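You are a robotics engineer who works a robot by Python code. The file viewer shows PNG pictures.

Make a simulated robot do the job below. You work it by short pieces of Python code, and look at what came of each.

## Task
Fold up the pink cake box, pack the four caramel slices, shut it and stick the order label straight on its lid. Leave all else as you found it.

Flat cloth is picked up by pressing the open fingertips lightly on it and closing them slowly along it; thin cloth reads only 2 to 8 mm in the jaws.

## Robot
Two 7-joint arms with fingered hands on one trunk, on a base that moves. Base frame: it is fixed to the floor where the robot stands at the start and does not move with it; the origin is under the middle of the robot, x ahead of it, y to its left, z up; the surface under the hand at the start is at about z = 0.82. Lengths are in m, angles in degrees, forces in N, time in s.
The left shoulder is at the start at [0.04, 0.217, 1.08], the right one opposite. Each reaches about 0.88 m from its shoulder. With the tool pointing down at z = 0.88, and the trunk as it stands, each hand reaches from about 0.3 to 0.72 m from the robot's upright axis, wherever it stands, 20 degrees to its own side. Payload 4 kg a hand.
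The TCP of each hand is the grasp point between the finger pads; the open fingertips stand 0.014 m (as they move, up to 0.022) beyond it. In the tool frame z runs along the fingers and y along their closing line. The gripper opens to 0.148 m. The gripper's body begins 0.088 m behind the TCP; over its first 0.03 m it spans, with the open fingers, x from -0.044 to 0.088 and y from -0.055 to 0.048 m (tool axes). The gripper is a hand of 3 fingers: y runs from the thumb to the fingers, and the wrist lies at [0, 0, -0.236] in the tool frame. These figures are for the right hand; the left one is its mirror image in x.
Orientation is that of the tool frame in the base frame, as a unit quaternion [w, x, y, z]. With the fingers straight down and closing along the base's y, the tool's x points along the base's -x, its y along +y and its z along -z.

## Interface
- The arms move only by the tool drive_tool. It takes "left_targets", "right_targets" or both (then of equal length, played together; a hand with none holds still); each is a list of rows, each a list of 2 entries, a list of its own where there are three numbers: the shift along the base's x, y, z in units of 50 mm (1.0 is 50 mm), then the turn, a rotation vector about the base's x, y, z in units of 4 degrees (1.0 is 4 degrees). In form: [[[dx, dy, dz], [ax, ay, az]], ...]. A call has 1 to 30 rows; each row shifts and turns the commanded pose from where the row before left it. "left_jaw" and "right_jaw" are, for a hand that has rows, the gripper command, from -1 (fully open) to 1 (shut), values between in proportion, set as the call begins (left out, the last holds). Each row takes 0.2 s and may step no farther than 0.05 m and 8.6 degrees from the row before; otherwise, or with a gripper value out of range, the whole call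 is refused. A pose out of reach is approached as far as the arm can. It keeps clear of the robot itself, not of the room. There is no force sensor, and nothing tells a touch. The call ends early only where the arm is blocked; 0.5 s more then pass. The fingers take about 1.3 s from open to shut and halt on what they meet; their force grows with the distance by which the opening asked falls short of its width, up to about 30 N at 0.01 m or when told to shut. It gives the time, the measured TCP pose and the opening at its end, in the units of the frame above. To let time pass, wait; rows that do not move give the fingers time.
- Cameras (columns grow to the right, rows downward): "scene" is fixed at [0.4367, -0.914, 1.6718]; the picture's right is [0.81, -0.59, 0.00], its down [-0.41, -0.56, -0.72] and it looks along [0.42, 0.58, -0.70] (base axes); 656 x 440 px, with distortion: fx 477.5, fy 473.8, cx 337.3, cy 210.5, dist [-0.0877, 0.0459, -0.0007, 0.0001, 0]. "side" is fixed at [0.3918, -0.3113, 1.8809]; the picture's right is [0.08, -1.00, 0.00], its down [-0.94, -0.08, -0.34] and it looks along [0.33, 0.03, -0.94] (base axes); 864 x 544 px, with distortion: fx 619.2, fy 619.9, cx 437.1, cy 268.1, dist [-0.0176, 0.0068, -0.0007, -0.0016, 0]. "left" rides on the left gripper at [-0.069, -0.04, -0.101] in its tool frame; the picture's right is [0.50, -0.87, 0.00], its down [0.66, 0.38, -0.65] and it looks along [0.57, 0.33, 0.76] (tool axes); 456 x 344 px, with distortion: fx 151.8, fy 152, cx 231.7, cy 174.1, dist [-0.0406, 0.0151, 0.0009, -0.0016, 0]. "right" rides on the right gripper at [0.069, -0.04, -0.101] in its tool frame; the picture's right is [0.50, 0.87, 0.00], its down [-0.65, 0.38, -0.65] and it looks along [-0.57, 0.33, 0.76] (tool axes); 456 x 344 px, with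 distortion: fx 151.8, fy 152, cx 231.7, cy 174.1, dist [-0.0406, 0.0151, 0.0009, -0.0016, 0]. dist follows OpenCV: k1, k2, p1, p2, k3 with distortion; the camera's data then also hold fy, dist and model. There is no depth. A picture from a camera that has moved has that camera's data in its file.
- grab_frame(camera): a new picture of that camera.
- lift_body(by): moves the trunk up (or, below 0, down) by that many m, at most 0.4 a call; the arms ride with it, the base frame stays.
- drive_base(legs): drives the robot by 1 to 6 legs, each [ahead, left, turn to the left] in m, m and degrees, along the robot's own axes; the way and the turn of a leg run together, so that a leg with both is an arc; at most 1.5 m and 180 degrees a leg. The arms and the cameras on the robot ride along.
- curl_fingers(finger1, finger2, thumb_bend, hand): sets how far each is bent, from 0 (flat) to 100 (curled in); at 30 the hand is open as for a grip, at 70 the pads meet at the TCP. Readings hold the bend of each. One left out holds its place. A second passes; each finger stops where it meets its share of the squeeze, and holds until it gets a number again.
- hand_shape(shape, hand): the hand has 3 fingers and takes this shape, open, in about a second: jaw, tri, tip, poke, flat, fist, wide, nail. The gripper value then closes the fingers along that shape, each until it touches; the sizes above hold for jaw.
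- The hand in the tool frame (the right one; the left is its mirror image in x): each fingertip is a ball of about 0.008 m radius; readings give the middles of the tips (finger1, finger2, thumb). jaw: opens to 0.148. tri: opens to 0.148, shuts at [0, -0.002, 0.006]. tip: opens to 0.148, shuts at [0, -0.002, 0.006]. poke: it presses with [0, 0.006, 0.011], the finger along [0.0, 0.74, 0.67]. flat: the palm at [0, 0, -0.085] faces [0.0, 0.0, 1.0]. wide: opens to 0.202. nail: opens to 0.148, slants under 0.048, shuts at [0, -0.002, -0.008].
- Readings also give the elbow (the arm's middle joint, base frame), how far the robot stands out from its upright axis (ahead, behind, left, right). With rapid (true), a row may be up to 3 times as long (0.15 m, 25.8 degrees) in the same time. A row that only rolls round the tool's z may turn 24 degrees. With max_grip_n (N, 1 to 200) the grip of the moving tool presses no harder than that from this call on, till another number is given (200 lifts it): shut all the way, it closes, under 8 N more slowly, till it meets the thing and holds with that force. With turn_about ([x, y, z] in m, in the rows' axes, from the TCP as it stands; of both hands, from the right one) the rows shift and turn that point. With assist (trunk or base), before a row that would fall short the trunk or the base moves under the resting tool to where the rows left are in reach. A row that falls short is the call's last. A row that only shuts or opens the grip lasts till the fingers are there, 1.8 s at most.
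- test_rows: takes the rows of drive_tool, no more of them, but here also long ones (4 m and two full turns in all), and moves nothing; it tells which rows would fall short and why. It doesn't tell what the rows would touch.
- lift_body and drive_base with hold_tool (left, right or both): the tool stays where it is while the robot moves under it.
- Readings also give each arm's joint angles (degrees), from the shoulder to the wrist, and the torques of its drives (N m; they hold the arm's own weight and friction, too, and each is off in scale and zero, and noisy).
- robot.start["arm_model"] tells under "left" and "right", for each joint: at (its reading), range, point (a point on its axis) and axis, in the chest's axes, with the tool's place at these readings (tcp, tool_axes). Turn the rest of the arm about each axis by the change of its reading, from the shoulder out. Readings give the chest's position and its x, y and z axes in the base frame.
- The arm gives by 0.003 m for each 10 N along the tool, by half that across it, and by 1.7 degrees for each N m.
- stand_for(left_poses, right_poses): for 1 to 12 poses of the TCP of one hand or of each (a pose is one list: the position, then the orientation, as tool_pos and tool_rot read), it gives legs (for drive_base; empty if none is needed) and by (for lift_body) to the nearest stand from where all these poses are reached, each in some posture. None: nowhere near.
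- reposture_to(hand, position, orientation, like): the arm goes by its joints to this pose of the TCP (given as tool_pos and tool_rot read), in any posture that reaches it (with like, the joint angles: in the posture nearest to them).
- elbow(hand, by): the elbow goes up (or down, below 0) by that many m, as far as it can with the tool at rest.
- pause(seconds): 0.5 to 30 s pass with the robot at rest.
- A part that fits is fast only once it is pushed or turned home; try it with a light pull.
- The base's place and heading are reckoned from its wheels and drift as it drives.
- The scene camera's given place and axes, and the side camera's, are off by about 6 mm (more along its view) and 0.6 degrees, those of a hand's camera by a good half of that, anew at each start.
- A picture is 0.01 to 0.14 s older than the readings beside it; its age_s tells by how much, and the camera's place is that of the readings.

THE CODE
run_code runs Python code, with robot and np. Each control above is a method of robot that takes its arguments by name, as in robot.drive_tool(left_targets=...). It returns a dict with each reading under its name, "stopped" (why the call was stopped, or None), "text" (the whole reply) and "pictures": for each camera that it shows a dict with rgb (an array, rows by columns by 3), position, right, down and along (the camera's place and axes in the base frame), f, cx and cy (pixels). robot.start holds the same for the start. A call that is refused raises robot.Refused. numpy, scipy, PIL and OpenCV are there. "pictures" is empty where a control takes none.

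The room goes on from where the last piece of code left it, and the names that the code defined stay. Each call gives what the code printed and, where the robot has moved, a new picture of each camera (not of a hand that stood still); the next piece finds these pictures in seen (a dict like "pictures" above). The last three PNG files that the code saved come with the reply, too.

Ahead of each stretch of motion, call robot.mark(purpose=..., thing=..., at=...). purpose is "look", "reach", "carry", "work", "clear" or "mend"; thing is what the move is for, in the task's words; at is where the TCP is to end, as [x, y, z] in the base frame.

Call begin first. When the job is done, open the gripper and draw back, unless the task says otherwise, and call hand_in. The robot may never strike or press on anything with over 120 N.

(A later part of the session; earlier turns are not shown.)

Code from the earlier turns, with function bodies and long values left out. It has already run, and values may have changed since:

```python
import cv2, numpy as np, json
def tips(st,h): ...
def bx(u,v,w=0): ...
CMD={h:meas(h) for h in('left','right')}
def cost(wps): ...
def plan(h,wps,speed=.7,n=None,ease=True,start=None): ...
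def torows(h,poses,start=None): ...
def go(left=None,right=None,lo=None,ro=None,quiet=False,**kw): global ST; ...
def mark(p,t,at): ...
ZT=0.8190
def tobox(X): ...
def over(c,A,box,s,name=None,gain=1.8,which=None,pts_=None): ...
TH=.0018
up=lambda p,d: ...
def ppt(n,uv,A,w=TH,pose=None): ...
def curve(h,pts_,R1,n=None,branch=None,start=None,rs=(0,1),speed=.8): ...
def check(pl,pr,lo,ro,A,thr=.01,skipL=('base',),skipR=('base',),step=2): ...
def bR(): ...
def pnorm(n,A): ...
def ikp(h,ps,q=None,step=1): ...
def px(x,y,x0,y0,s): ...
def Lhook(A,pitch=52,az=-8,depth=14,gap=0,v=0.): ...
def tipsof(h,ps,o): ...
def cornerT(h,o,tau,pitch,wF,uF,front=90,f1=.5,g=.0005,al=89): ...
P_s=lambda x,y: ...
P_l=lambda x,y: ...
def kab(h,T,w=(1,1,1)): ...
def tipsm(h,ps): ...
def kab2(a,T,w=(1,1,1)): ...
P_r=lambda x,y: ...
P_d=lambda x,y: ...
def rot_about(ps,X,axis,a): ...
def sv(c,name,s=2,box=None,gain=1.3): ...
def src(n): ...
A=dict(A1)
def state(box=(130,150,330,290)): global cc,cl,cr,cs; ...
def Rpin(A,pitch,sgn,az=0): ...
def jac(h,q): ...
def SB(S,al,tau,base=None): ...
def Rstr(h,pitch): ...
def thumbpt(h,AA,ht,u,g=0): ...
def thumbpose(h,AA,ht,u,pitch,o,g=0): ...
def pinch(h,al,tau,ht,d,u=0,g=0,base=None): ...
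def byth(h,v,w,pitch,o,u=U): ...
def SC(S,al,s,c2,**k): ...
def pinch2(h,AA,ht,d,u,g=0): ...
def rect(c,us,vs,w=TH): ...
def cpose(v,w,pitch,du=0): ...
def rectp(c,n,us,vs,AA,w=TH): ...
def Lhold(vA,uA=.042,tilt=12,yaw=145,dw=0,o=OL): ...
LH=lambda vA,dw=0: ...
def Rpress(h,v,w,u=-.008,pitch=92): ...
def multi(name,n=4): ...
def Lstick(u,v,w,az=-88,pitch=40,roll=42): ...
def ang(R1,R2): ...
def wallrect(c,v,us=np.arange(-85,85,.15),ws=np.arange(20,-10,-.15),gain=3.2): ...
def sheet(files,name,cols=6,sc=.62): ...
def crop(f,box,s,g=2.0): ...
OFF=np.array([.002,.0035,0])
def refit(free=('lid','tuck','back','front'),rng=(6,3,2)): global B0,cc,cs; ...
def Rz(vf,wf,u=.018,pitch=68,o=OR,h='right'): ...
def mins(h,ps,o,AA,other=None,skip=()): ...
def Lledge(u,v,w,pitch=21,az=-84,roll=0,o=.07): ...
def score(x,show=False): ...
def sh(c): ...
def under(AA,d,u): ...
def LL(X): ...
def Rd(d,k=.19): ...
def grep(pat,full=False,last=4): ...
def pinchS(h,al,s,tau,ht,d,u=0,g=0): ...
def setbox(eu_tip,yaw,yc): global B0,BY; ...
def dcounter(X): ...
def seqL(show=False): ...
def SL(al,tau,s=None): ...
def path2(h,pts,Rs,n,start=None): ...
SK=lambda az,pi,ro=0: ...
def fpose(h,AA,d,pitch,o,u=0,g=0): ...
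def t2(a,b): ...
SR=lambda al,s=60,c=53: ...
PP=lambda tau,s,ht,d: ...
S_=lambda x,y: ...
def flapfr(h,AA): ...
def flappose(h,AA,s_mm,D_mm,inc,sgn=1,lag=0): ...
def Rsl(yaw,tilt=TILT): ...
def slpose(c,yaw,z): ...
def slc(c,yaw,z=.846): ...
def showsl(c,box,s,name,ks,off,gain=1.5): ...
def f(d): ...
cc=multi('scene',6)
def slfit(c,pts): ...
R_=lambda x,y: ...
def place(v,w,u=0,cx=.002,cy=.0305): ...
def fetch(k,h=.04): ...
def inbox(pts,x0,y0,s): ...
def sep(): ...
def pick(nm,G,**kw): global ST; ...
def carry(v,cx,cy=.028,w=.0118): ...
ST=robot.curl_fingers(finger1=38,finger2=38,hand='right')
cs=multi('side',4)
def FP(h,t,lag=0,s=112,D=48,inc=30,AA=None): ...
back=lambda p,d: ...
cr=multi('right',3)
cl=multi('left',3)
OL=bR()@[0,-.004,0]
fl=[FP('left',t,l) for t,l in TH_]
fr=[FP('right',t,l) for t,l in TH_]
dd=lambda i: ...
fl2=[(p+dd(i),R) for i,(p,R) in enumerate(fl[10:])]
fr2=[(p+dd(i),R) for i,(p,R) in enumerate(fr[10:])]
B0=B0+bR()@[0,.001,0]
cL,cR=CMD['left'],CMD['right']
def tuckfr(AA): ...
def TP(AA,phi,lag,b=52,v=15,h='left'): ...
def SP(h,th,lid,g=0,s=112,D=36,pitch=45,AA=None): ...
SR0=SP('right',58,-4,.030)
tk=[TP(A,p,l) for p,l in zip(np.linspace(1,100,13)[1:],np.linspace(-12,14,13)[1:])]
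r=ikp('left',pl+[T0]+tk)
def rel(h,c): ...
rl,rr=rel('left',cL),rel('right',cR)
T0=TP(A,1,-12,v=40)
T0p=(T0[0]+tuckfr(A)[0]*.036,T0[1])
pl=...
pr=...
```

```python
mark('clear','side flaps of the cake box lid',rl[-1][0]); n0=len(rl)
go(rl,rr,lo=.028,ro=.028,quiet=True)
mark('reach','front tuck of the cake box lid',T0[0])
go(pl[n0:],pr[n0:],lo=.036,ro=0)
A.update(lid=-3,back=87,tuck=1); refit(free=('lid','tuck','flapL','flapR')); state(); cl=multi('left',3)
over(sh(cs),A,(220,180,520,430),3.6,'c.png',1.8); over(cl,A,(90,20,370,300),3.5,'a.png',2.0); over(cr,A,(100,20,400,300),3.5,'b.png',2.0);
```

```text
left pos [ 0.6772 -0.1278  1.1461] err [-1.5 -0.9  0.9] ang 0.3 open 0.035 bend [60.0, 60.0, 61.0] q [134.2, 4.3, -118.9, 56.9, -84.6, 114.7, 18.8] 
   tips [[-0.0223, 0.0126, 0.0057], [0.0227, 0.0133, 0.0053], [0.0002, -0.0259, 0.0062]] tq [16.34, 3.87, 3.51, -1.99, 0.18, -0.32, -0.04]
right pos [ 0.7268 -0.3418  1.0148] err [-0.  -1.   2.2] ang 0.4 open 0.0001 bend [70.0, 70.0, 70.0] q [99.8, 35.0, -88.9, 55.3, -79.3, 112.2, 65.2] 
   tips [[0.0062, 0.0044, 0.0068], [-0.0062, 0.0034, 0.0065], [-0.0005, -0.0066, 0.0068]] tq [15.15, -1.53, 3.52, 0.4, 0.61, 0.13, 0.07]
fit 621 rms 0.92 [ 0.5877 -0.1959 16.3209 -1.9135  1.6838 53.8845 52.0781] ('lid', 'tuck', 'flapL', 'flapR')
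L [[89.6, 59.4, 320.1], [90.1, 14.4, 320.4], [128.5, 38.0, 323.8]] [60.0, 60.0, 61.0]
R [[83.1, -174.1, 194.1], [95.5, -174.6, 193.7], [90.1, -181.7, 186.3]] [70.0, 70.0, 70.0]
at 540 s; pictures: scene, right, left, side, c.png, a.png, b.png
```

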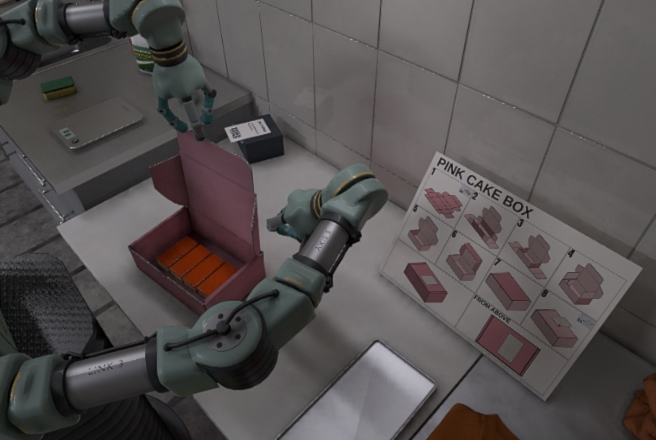

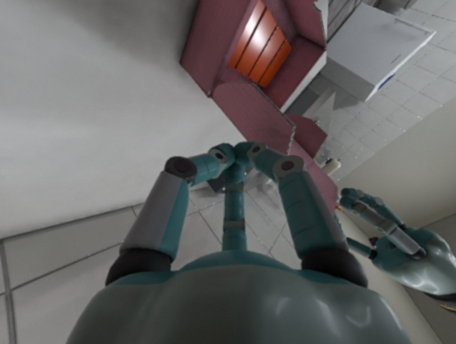

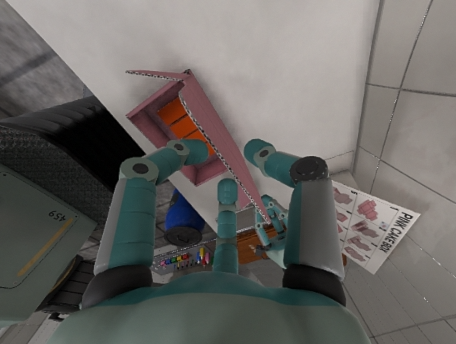

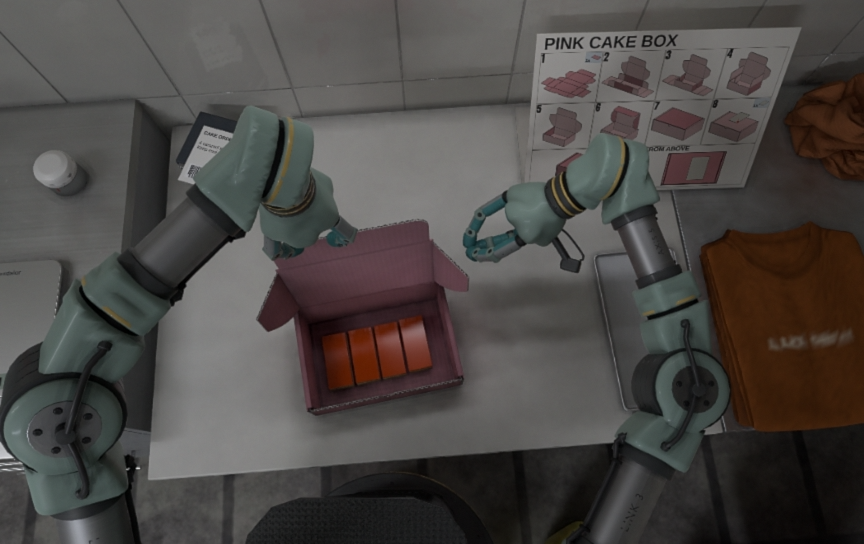

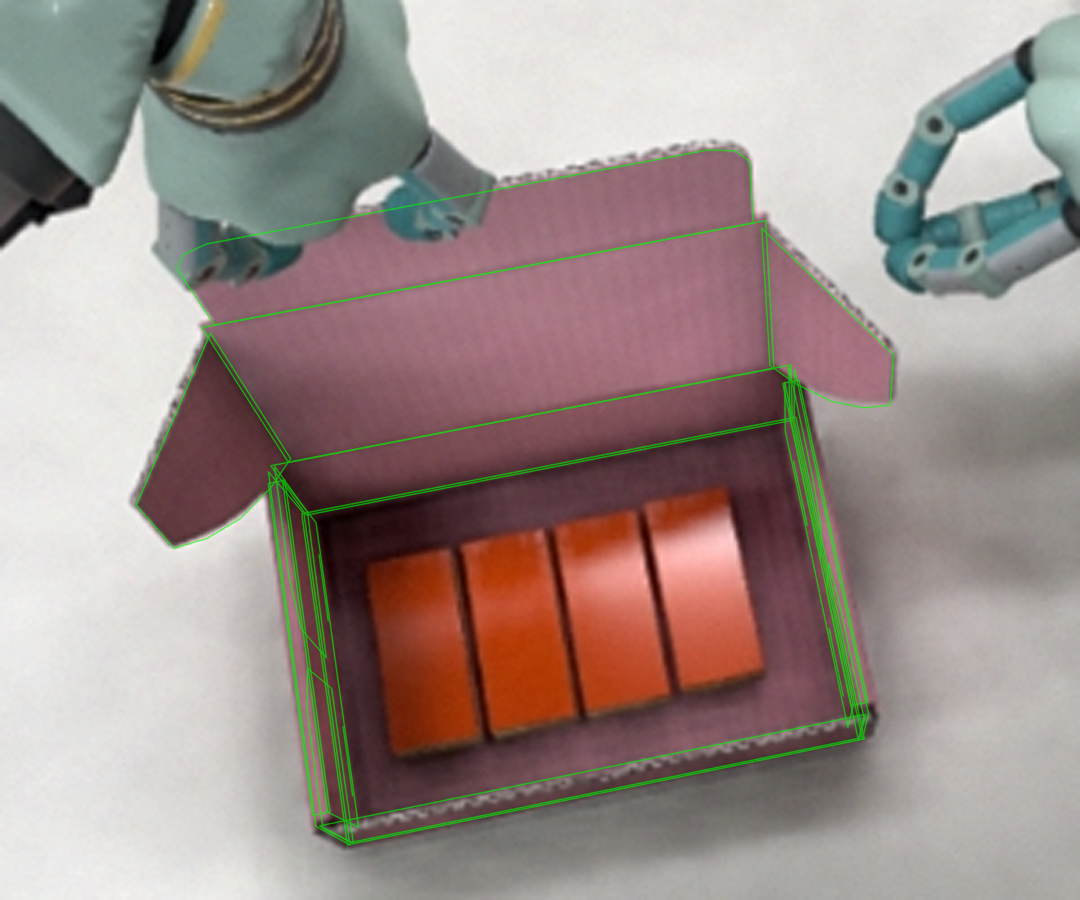

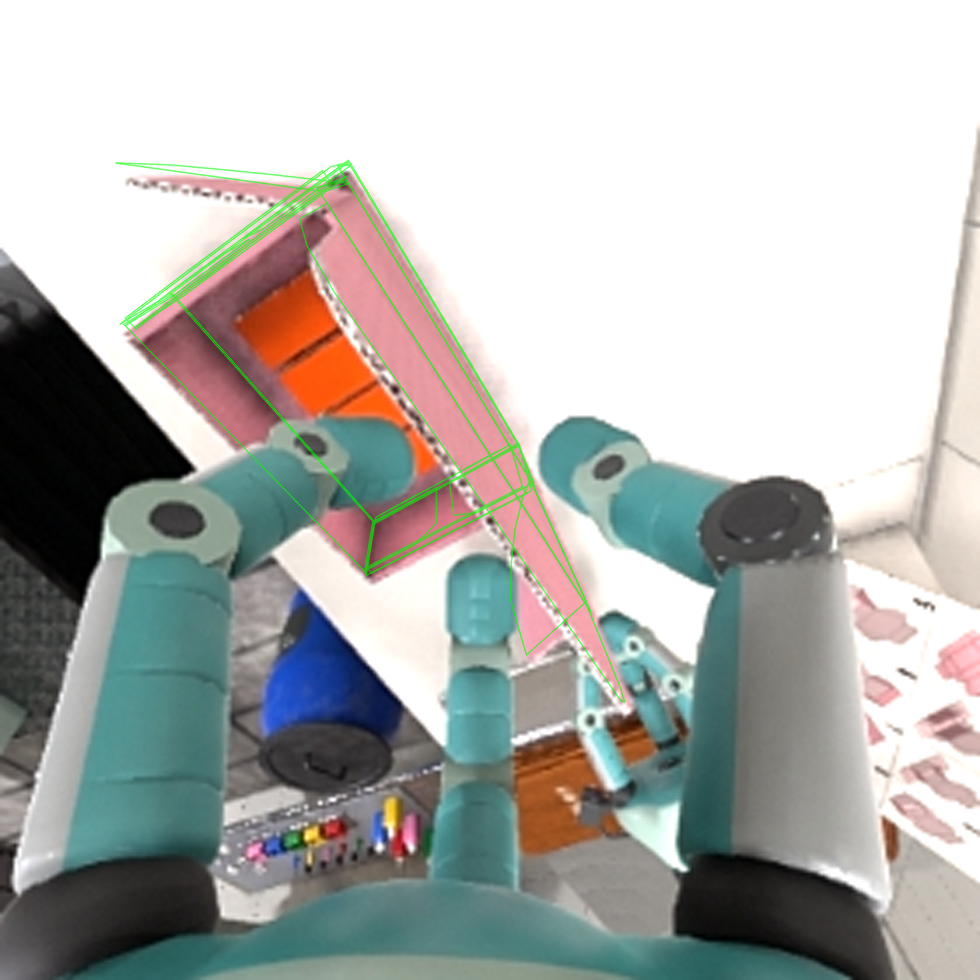

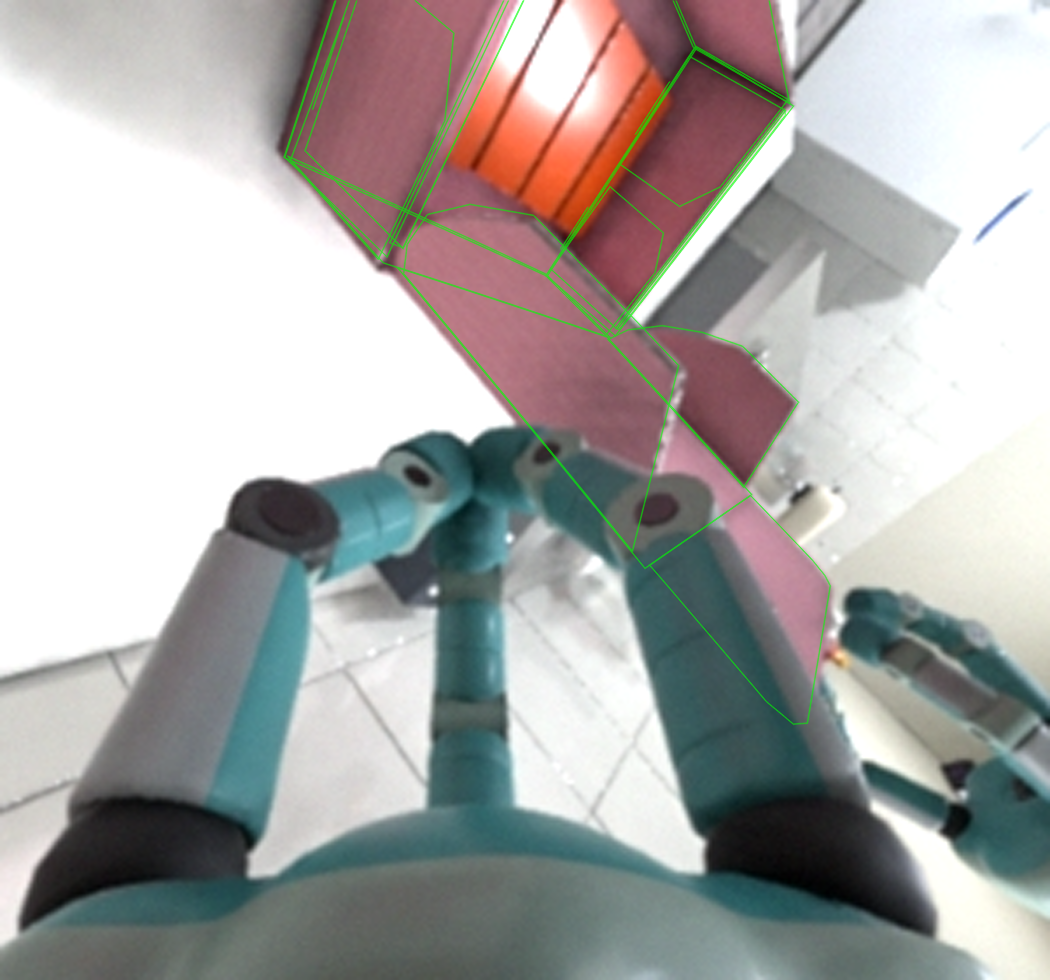

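```python
T0=TP(A,1.7,-12,v=40); print((tobox(T0[0])*1000).round(1),(tobox(CMD['left'][0])*1000).round(1))
go(plan('left',[T0],n=4),quiet=True)
PH=list(zip(np.linspace(1.7,102,14)[1:],np.linspace(-12,14,14)[1:])); tk=[TP(A,p,l,v=40) for p,l in PH]
check(tk,None,.002,0,lambda i:dict(A,tuck=PH[i][0]),thr=.012,skipL=('tuck',),step=2)
mark('work','front tuck of the cake box lid (pinch and fold in)',tk[-1][0])
go([T0]*4,lo=0,max_grip_n=8); print((tobox(tips(ST,'left'))*1000).round(1))
go(tk[:7]); state(); AA=dict(A,tuck=PH[6][0])
over(sh(cc),AA,(100,80,320,330),4,'c.png',1.8); over(cr,AA,(150,20,420,300),3.5,'b.png',2.0);
```

```text
[ 97.4  36.  290.8] [103.8  37.8 326.2]
left pos [ 0.671  -0.1312  1.1094] err [-2.1 -0.7 -0.4] ang 0.3 open 0.0012 bend [70.0, 70.0, 69.0] q [132.7, 7.9, -116.0, 68.8, -85.7, 105.4, 29.5] 
   tips [[-0.0058, 0.0046, 0.006], [0.0056, 0.0055, 0.0061], [0.0, -0.0096, 0.0061]] tq [15.47, 3.14, 4.2, -2.65, 0.12, -0.29, -0.13]
[[ 91.6  41.7 283.8]
 [ 90.7  30.3 283.5]
 [105.6  35.9 285.8]]
left pos [ 0.6237 -0.1456  1.0922] err [-2.8 -1.4  5.8] ang 0.7 open 0.0024 bend [71.0, 71.0, 69.0] q [145.7, 8.2, -118.0, 117.4, -117.9, 83.7, 91.7] 
   tips [[-0.0057, 0.0038, 0.0047], [0.0049, 0.0031, 0.005], [0.0006, -0.014, 0.0077]] tq [5.92, 1.95, 1.29, 0.3, 1.15, -0.26, -0.01]
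L [[46.9, 41.1, 267.2], [47.5, 30.4, 267.6], [60.7, 34.7, 278.7]] [71.0, 71.0, 69.0]
R [[82.0, -173.6, 193.3], [94.4, -174.1, 192.9], [89.0, -181.1, 185.5]] [70.0, 70.0, 70.0]
at 548 s; pictures: scene, left, side, c.png, b.png
```

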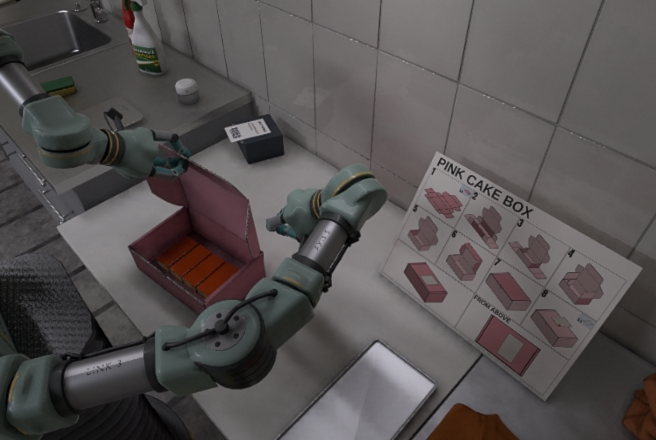

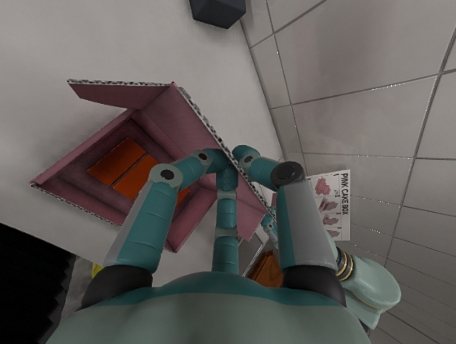

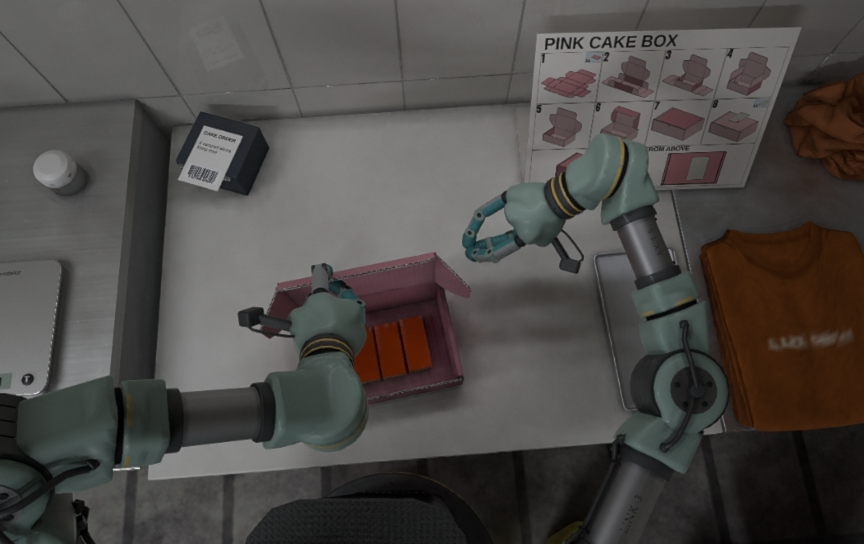

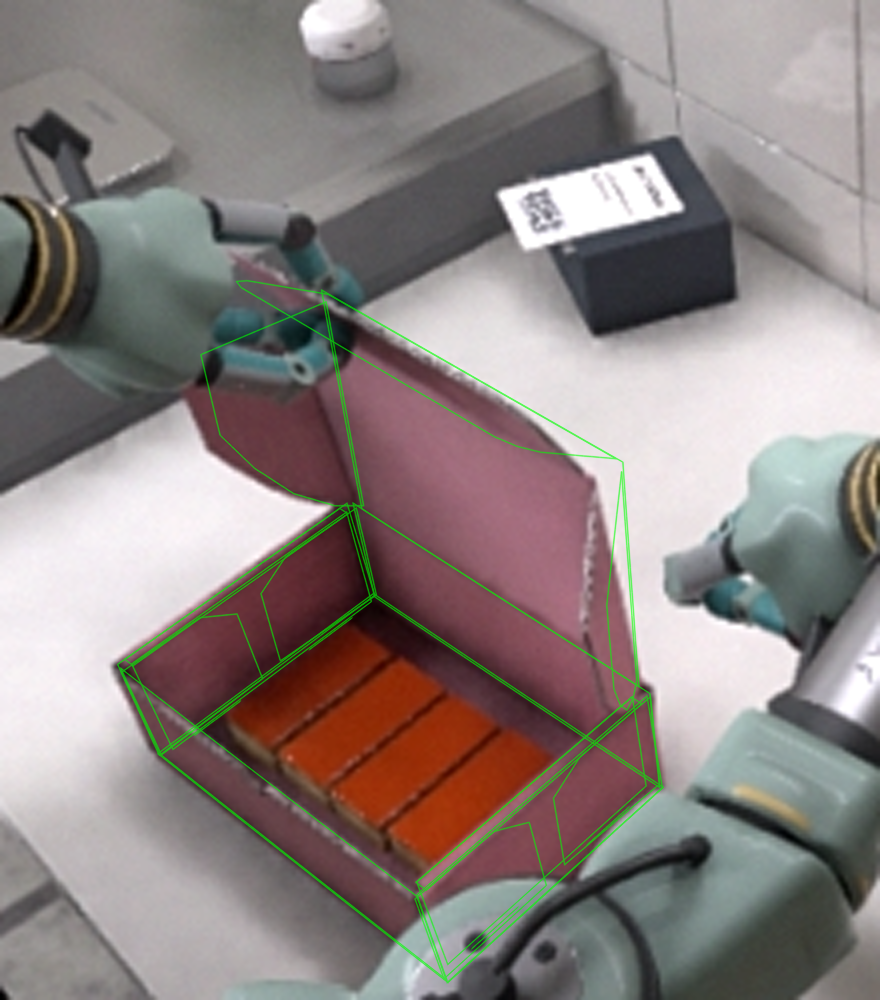

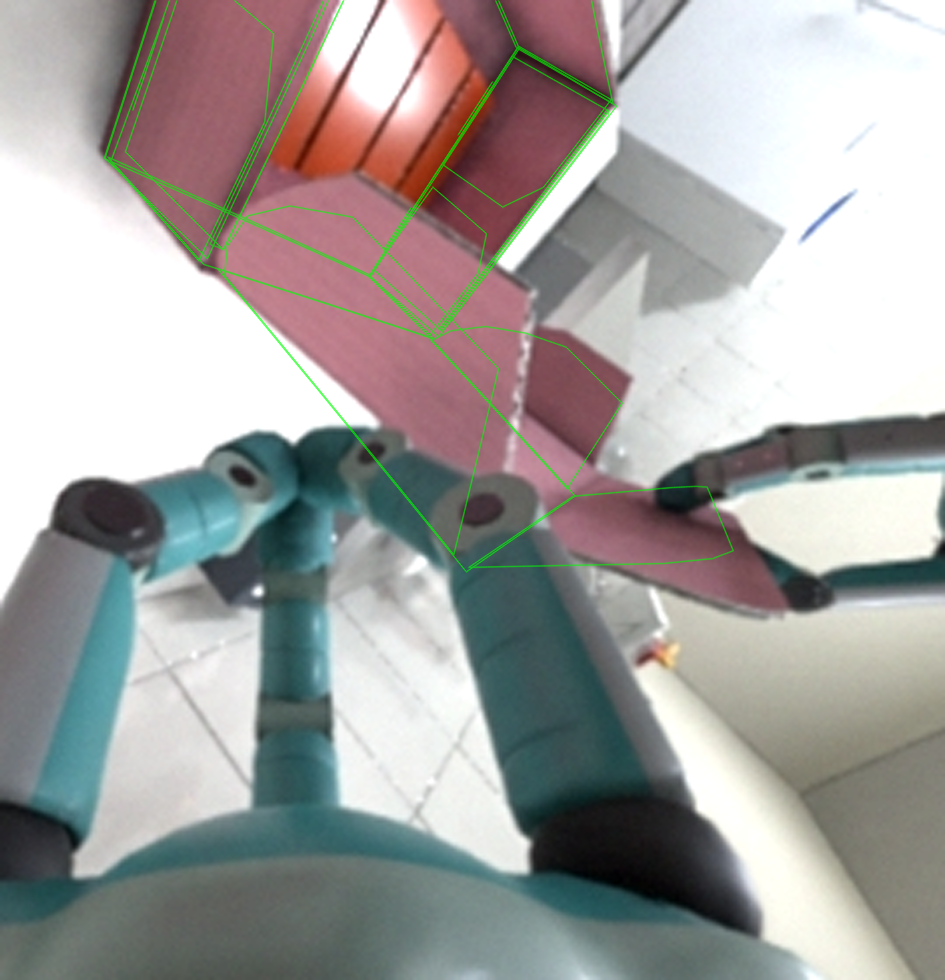

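```python
A.update(lid=6,tuck=28); refit(free=('lid','tuck','flapL','flapR'),rng=(8,4,2)); cl=multi('left',3)
over(sh(cc),A,(100,110,320,330),4.5,'c.png',1.8); over(cr,A,(150,20,420,300),3.5,'b.png',2.0); over(cl,A,(20,40,320,300),3.5,'a.png',2.0)
print((tobox(ppt('lid',[(312,0),(157,0)],A,TH/2))*1000).round(1))
```

```text
fit 594 rms 0.77 [ 0.5873 -0.1975 16.6269  4.7438 27.2701 53.3376 53.8641] ('lid', 'tuck', 'flapL', 'flapR')
[[ 79.3  -0.  232.7]
 [ 84.   -0.   77.8]]
at 552 s; pictures: c.png, b.png, a.png
```

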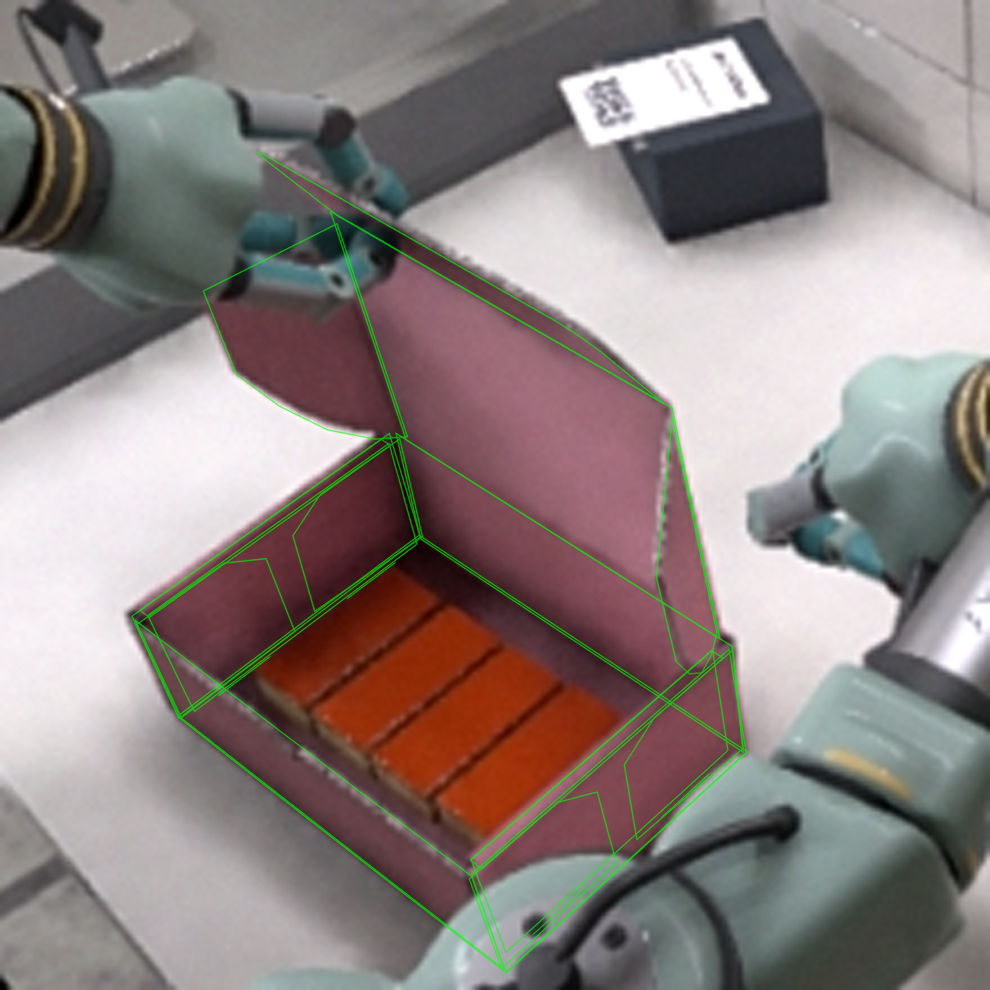

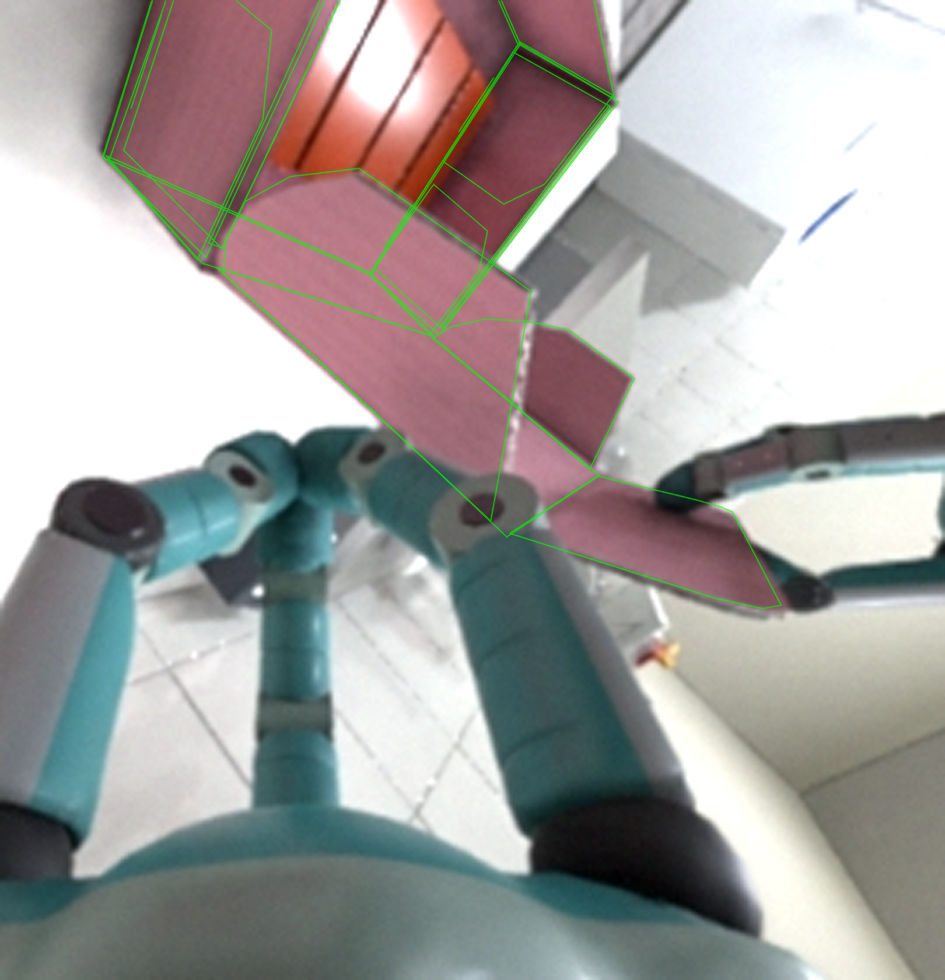

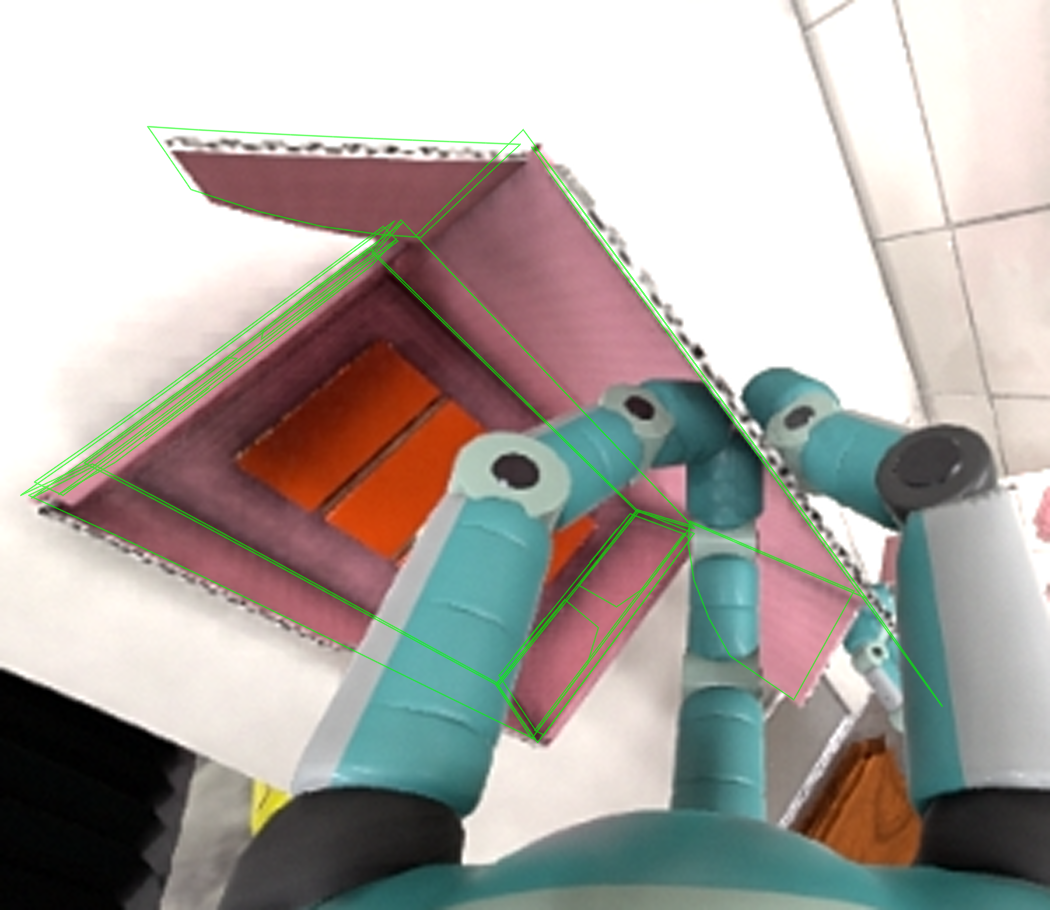

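```python
PH=list(zip(np.linspace(46,102,9),np.linspace(-9,12,9),np.linspace(1.5,0,9),np.linspace(45,43,9)))
tk=[TP(dict(A,lid=ld),p,l,b=b,v=40) for p,l,ld,b in PH]
print((tobox(CMD['left'][0])*1000).round(1),[(tobox(p[0])*1000).round().tolist() for p in tk],[round(cost([a,b]),2) for a,b in zip([CMD['left']]+tk,tk)])
check(tk,None,.002,0,lambda i:dict(A,tuck=PH[i][0],lid=PH[i][2]),thr=.012,skipL=('tuck',),step=2)
r=robot.test_rows(left_targets=torows('left',tk))['text']; print(r[:100])
if r.startswith('every'):
    go(tk+[tk[-1]]*2,lo=0,max_grip_n=12); A.update(lid=1,tuck=95); refit(free=('lid','tuck'),rng=(8,4,2)); state()
    over(sh(cc),A,(100,110,320,330),4.5,'c.png',1.8); over(cr,A,(150,20,420,300),3.5,'b.png',2.0);
```

```text
[ 49.9  37.1 267.4] [[48.0, 36.0, 267.0], [45.0, 36.0, 262.0], [43.0, 36.0, 257.0], [41.0, 36.0, 251.0], [39.0, 36.0, 246.0], [38.0, 36.0, 240.0], [39.0, 36.0, 234.0], [39.0, 36.0, 228.0], [41.0, 36.0, 222.0]] [0.55, 0.49, 0.49, 0.49, 0.49, 0.49, 0.49, 0.49, 0.49]
left hand would fall short: row 9 (row 9: the arm would meet the robot's body; short by 0.005 m and
at 554 s; pictures: scene, side
```

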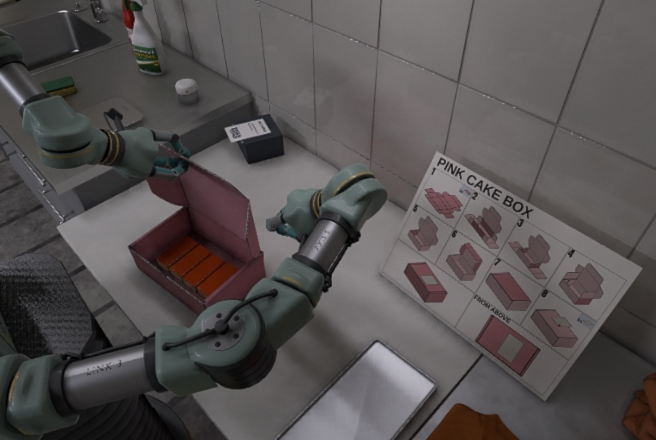

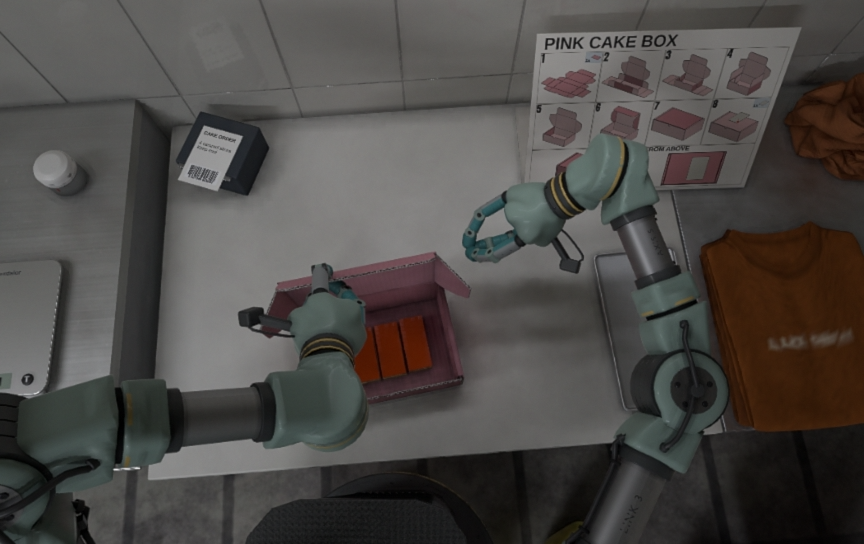

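```python
PH=list(zip(np.linspace(46,102,9),np.linspace(-9,21,9),np.linspace(1.5,0,9),np.linspace(45,43,9)))
tk=[TP(dict(A,lid=ld),p,l,b=b,v=40) for p,l,ld,b in PH]
r=robot.test_rows(left_targets=torows('left',tk))['text']; print(r[:100])
if r.startswith('every'):
    go(tk+[tk[-1]]*2,lo=0,max_grip_n=10); A.update(lid=1,tuck=95); refit(free=('lid','tuck'),rng=(8,4,2)); state()
    over(sh(cc),A,(100,110,320,330),4.5,'c.png',1.8); over(cr,A,(150,20,420,300),3.5,'b.png',2.0);
```

```text
every row is in reach
left fingertips at the last pose, as now bent (base frame): [[0.619, -0.141, 1
left pos [ 0.6145 -0.1466  1.0437] err [-3.2  1.3  2. ] ang 0.6 open 0.0016 bend [70.0, 71.0, 69.0] q [144.3, -15.1, -132.7, 133.5, -154.1, 105.1, 128.8] 
   tips [[-0.0053, 0.004, 0.0045], [0.0047, 0.0044, 0.006], [0.0002, -0.0114, 0.0069]] tq [6.38, 6.1, 0.91, 1.03, 0.72, -0.54, -0.03]
fit 701 rms 0.88 [  0.5876  -0.1968  16.4978   0.2811 111.9045] ('lid', 'tuck')
L [[40.7, 43.0, 219.9], [42.0, 33.0, 219.2], [46.2, 37.4, 234.5]] [70.0, 71.0, 69.0]
R [[82.1, -173.6, 193.3], [94.5, -174.1, 192.9], [89.0, -181.1, 185.5]] [70.0, 70.0, 70.0]
at 561 s; pictures: scene, left, side, c.png, b.png
```

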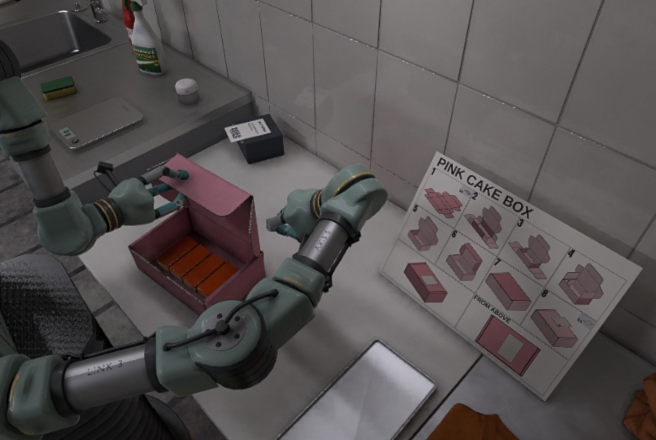

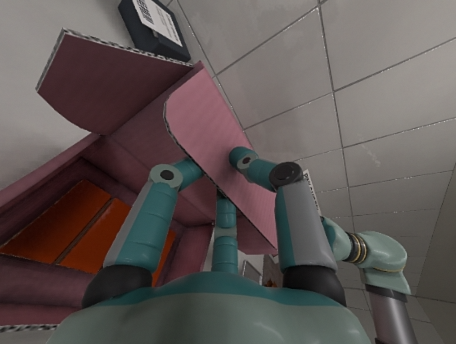

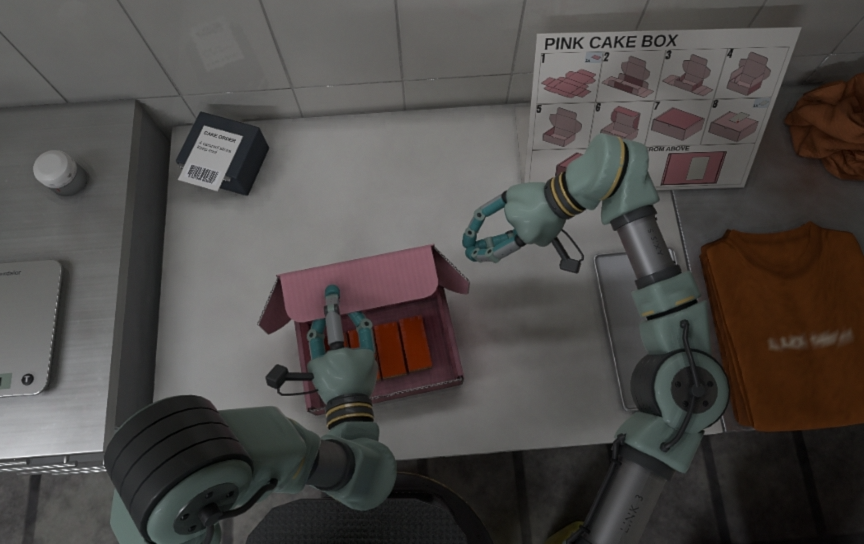

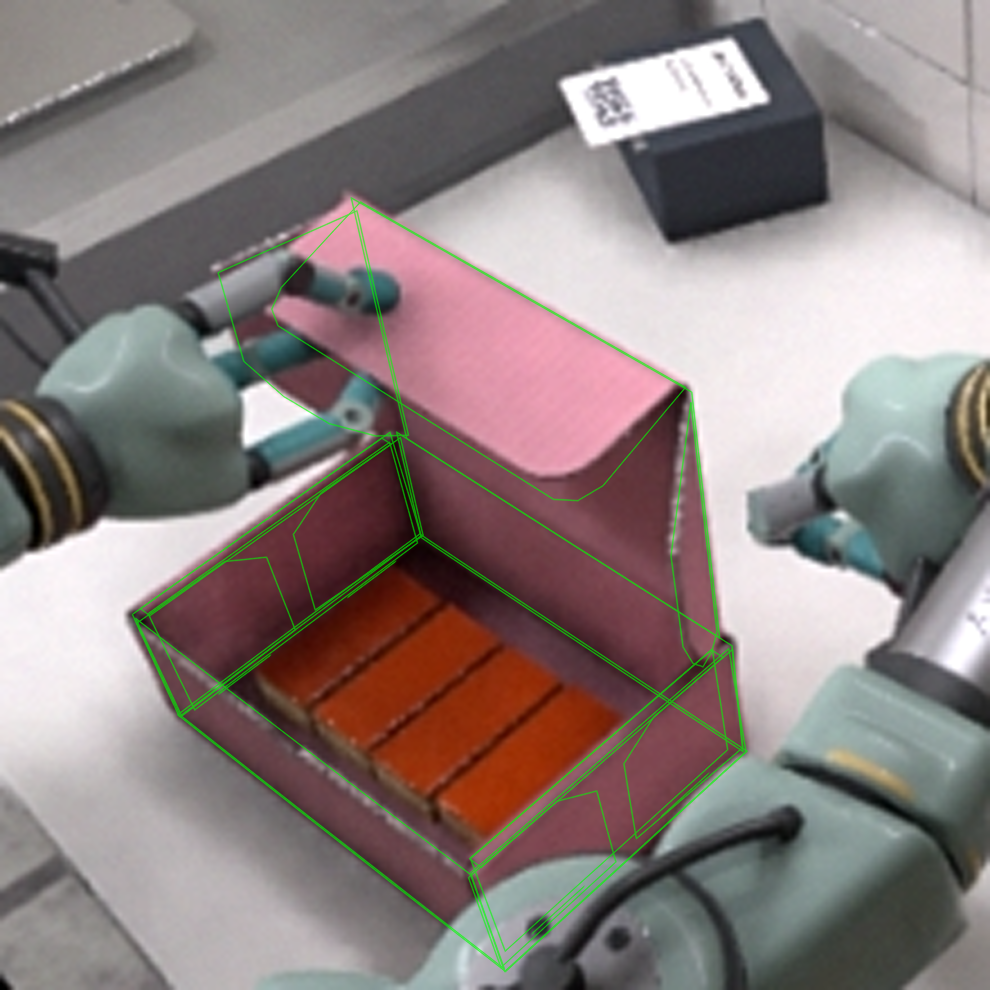

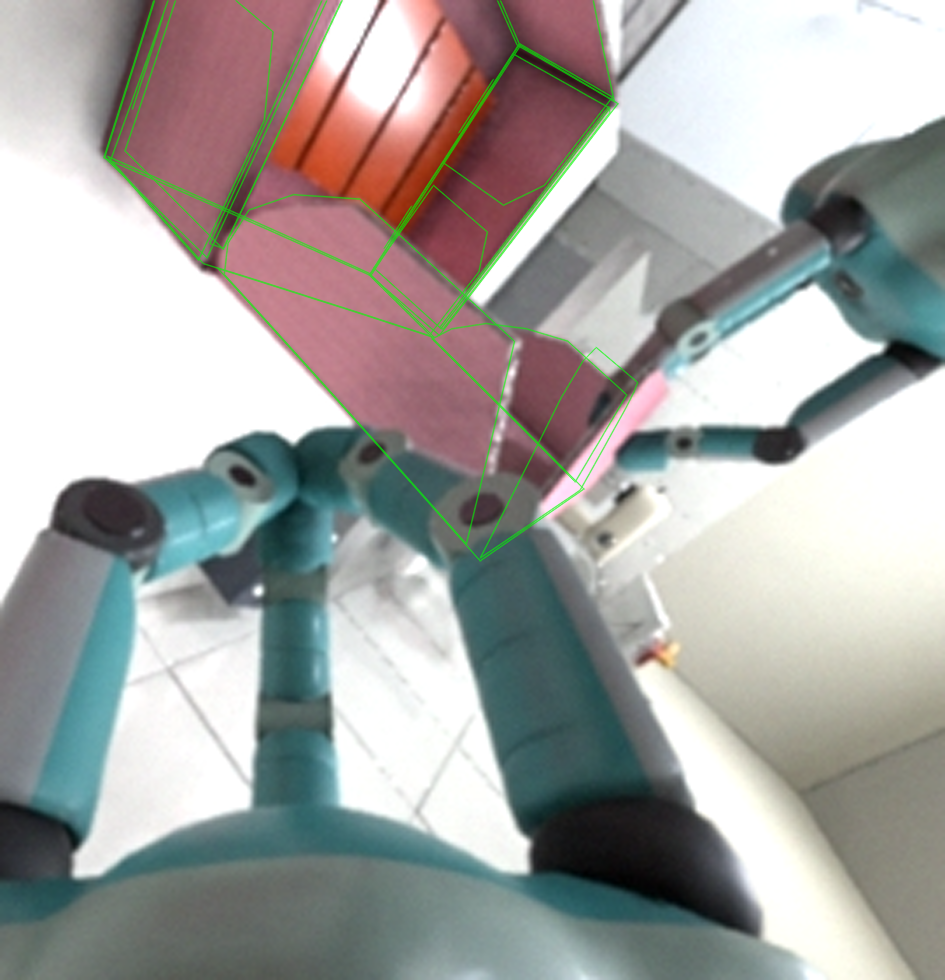

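```python
state()
print(A)
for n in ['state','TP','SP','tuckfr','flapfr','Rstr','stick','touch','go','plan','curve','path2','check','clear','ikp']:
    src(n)
```

```text
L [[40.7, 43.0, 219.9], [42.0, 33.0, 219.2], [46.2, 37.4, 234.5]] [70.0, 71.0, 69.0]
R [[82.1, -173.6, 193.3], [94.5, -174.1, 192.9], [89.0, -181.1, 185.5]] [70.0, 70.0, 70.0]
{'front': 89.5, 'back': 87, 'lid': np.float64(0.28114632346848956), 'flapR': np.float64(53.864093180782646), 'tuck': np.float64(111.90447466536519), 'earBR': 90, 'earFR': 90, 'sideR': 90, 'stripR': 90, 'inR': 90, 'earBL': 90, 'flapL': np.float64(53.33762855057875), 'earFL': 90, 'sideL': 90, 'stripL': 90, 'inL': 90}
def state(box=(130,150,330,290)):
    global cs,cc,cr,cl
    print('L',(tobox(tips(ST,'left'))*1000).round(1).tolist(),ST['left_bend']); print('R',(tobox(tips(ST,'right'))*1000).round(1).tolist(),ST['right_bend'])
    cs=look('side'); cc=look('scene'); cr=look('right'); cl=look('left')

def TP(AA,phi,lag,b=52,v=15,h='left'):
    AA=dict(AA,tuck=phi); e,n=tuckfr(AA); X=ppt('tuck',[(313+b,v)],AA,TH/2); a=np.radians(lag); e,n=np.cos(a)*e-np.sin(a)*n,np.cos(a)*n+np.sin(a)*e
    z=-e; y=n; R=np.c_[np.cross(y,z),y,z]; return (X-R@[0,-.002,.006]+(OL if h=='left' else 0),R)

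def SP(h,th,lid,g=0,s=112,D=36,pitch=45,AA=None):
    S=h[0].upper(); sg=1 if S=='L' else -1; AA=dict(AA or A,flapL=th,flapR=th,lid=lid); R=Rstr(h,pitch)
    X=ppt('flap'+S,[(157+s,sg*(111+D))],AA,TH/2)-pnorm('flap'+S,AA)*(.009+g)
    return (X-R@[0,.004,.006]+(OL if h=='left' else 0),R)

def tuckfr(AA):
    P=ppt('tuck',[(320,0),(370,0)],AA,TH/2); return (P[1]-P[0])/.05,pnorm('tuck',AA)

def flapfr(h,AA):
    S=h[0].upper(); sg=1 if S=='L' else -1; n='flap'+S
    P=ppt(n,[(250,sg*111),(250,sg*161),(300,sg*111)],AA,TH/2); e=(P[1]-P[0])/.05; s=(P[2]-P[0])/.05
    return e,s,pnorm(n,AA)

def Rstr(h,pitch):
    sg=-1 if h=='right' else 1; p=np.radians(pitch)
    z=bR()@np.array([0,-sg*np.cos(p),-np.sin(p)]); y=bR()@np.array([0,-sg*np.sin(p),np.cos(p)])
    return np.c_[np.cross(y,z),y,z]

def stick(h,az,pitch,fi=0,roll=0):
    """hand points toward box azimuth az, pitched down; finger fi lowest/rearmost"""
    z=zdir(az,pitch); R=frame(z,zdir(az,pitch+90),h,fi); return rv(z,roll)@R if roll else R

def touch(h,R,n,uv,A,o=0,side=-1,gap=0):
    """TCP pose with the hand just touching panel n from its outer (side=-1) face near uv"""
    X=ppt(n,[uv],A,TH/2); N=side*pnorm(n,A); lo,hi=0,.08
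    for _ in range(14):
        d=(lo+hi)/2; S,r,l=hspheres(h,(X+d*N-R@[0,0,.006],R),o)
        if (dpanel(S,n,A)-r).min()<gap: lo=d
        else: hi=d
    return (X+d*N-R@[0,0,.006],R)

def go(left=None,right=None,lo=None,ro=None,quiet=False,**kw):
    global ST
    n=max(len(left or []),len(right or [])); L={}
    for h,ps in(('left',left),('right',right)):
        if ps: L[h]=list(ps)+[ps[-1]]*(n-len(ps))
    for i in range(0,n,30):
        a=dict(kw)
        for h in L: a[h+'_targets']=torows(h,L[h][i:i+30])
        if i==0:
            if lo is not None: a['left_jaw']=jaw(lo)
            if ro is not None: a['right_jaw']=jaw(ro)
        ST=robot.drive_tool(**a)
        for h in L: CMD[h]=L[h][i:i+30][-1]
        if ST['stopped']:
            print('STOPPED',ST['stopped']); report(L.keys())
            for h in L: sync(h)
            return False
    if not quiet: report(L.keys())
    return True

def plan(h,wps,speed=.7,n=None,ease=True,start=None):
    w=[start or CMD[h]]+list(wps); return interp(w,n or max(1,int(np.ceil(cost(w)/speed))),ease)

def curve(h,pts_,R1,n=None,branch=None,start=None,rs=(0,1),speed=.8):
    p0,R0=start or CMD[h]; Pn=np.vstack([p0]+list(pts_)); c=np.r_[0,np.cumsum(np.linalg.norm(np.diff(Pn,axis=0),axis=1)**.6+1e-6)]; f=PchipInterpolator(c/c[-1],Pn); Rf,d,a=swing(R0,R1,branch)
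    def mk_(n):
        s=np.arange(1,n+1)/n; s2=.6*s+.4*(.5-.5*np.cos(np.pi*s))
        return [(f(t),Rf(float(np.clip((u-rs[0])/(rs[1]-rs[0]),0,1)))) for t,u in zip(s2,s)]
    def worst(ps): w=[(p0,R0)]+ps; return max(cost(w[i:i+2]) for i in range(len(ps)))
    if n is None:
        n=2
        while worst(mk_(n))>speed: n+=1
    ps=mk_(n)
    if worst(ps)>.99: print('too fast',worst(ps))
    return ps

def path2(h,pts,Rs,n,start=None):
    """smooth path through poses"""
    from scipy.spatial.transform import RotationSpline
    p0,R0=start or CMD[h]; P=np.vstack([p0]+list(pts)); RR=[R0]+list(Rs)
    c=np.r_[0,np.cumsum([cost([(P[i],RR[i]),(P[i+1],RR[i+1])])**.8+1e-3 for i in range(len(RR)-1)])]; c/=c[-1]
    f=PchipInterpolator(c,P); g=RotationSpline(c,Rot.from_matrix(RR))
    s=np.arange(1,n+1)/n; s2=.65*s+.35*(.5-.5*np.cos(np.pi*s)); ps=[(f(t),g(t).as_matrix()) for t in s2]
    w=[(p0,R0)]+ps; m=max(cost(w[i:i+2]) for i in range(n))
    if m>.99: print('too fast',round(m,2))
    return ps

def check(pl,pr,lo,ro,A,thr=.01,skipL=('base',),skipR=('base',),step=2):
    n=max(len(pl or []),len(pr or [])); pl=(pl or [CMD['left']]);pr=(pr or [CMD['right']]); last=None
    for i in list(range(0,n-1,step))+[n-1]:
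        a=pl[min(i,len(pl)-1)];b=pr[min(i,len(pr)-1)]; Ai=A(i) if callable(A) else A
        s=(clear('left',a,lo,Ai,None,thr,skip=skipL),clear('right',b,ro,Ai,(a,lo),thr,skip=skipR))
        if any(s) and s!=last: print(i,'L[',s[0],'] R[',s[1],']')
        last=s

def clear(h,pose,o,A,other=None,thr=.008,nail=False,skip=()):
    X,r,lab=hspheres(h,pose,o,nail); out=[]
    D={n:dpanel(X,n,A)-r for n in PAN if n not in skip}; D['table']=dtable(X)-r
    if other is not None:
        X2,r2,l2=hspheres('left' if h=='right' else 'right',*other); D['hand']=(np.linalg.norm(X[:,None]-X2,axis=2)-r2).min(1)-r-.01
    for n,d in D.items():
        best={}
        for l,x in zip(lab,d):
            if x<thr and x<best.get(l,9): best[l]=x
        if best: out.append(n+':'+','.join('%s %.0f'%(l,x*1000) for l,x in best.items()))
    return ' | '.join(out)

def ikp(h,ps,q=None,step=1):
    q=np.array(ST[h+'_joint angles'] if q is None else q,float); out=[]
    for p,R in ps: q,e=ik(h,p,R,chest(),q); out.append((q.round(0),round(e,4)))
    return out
at 564 s; pictures: none, as the robot has not moved
```

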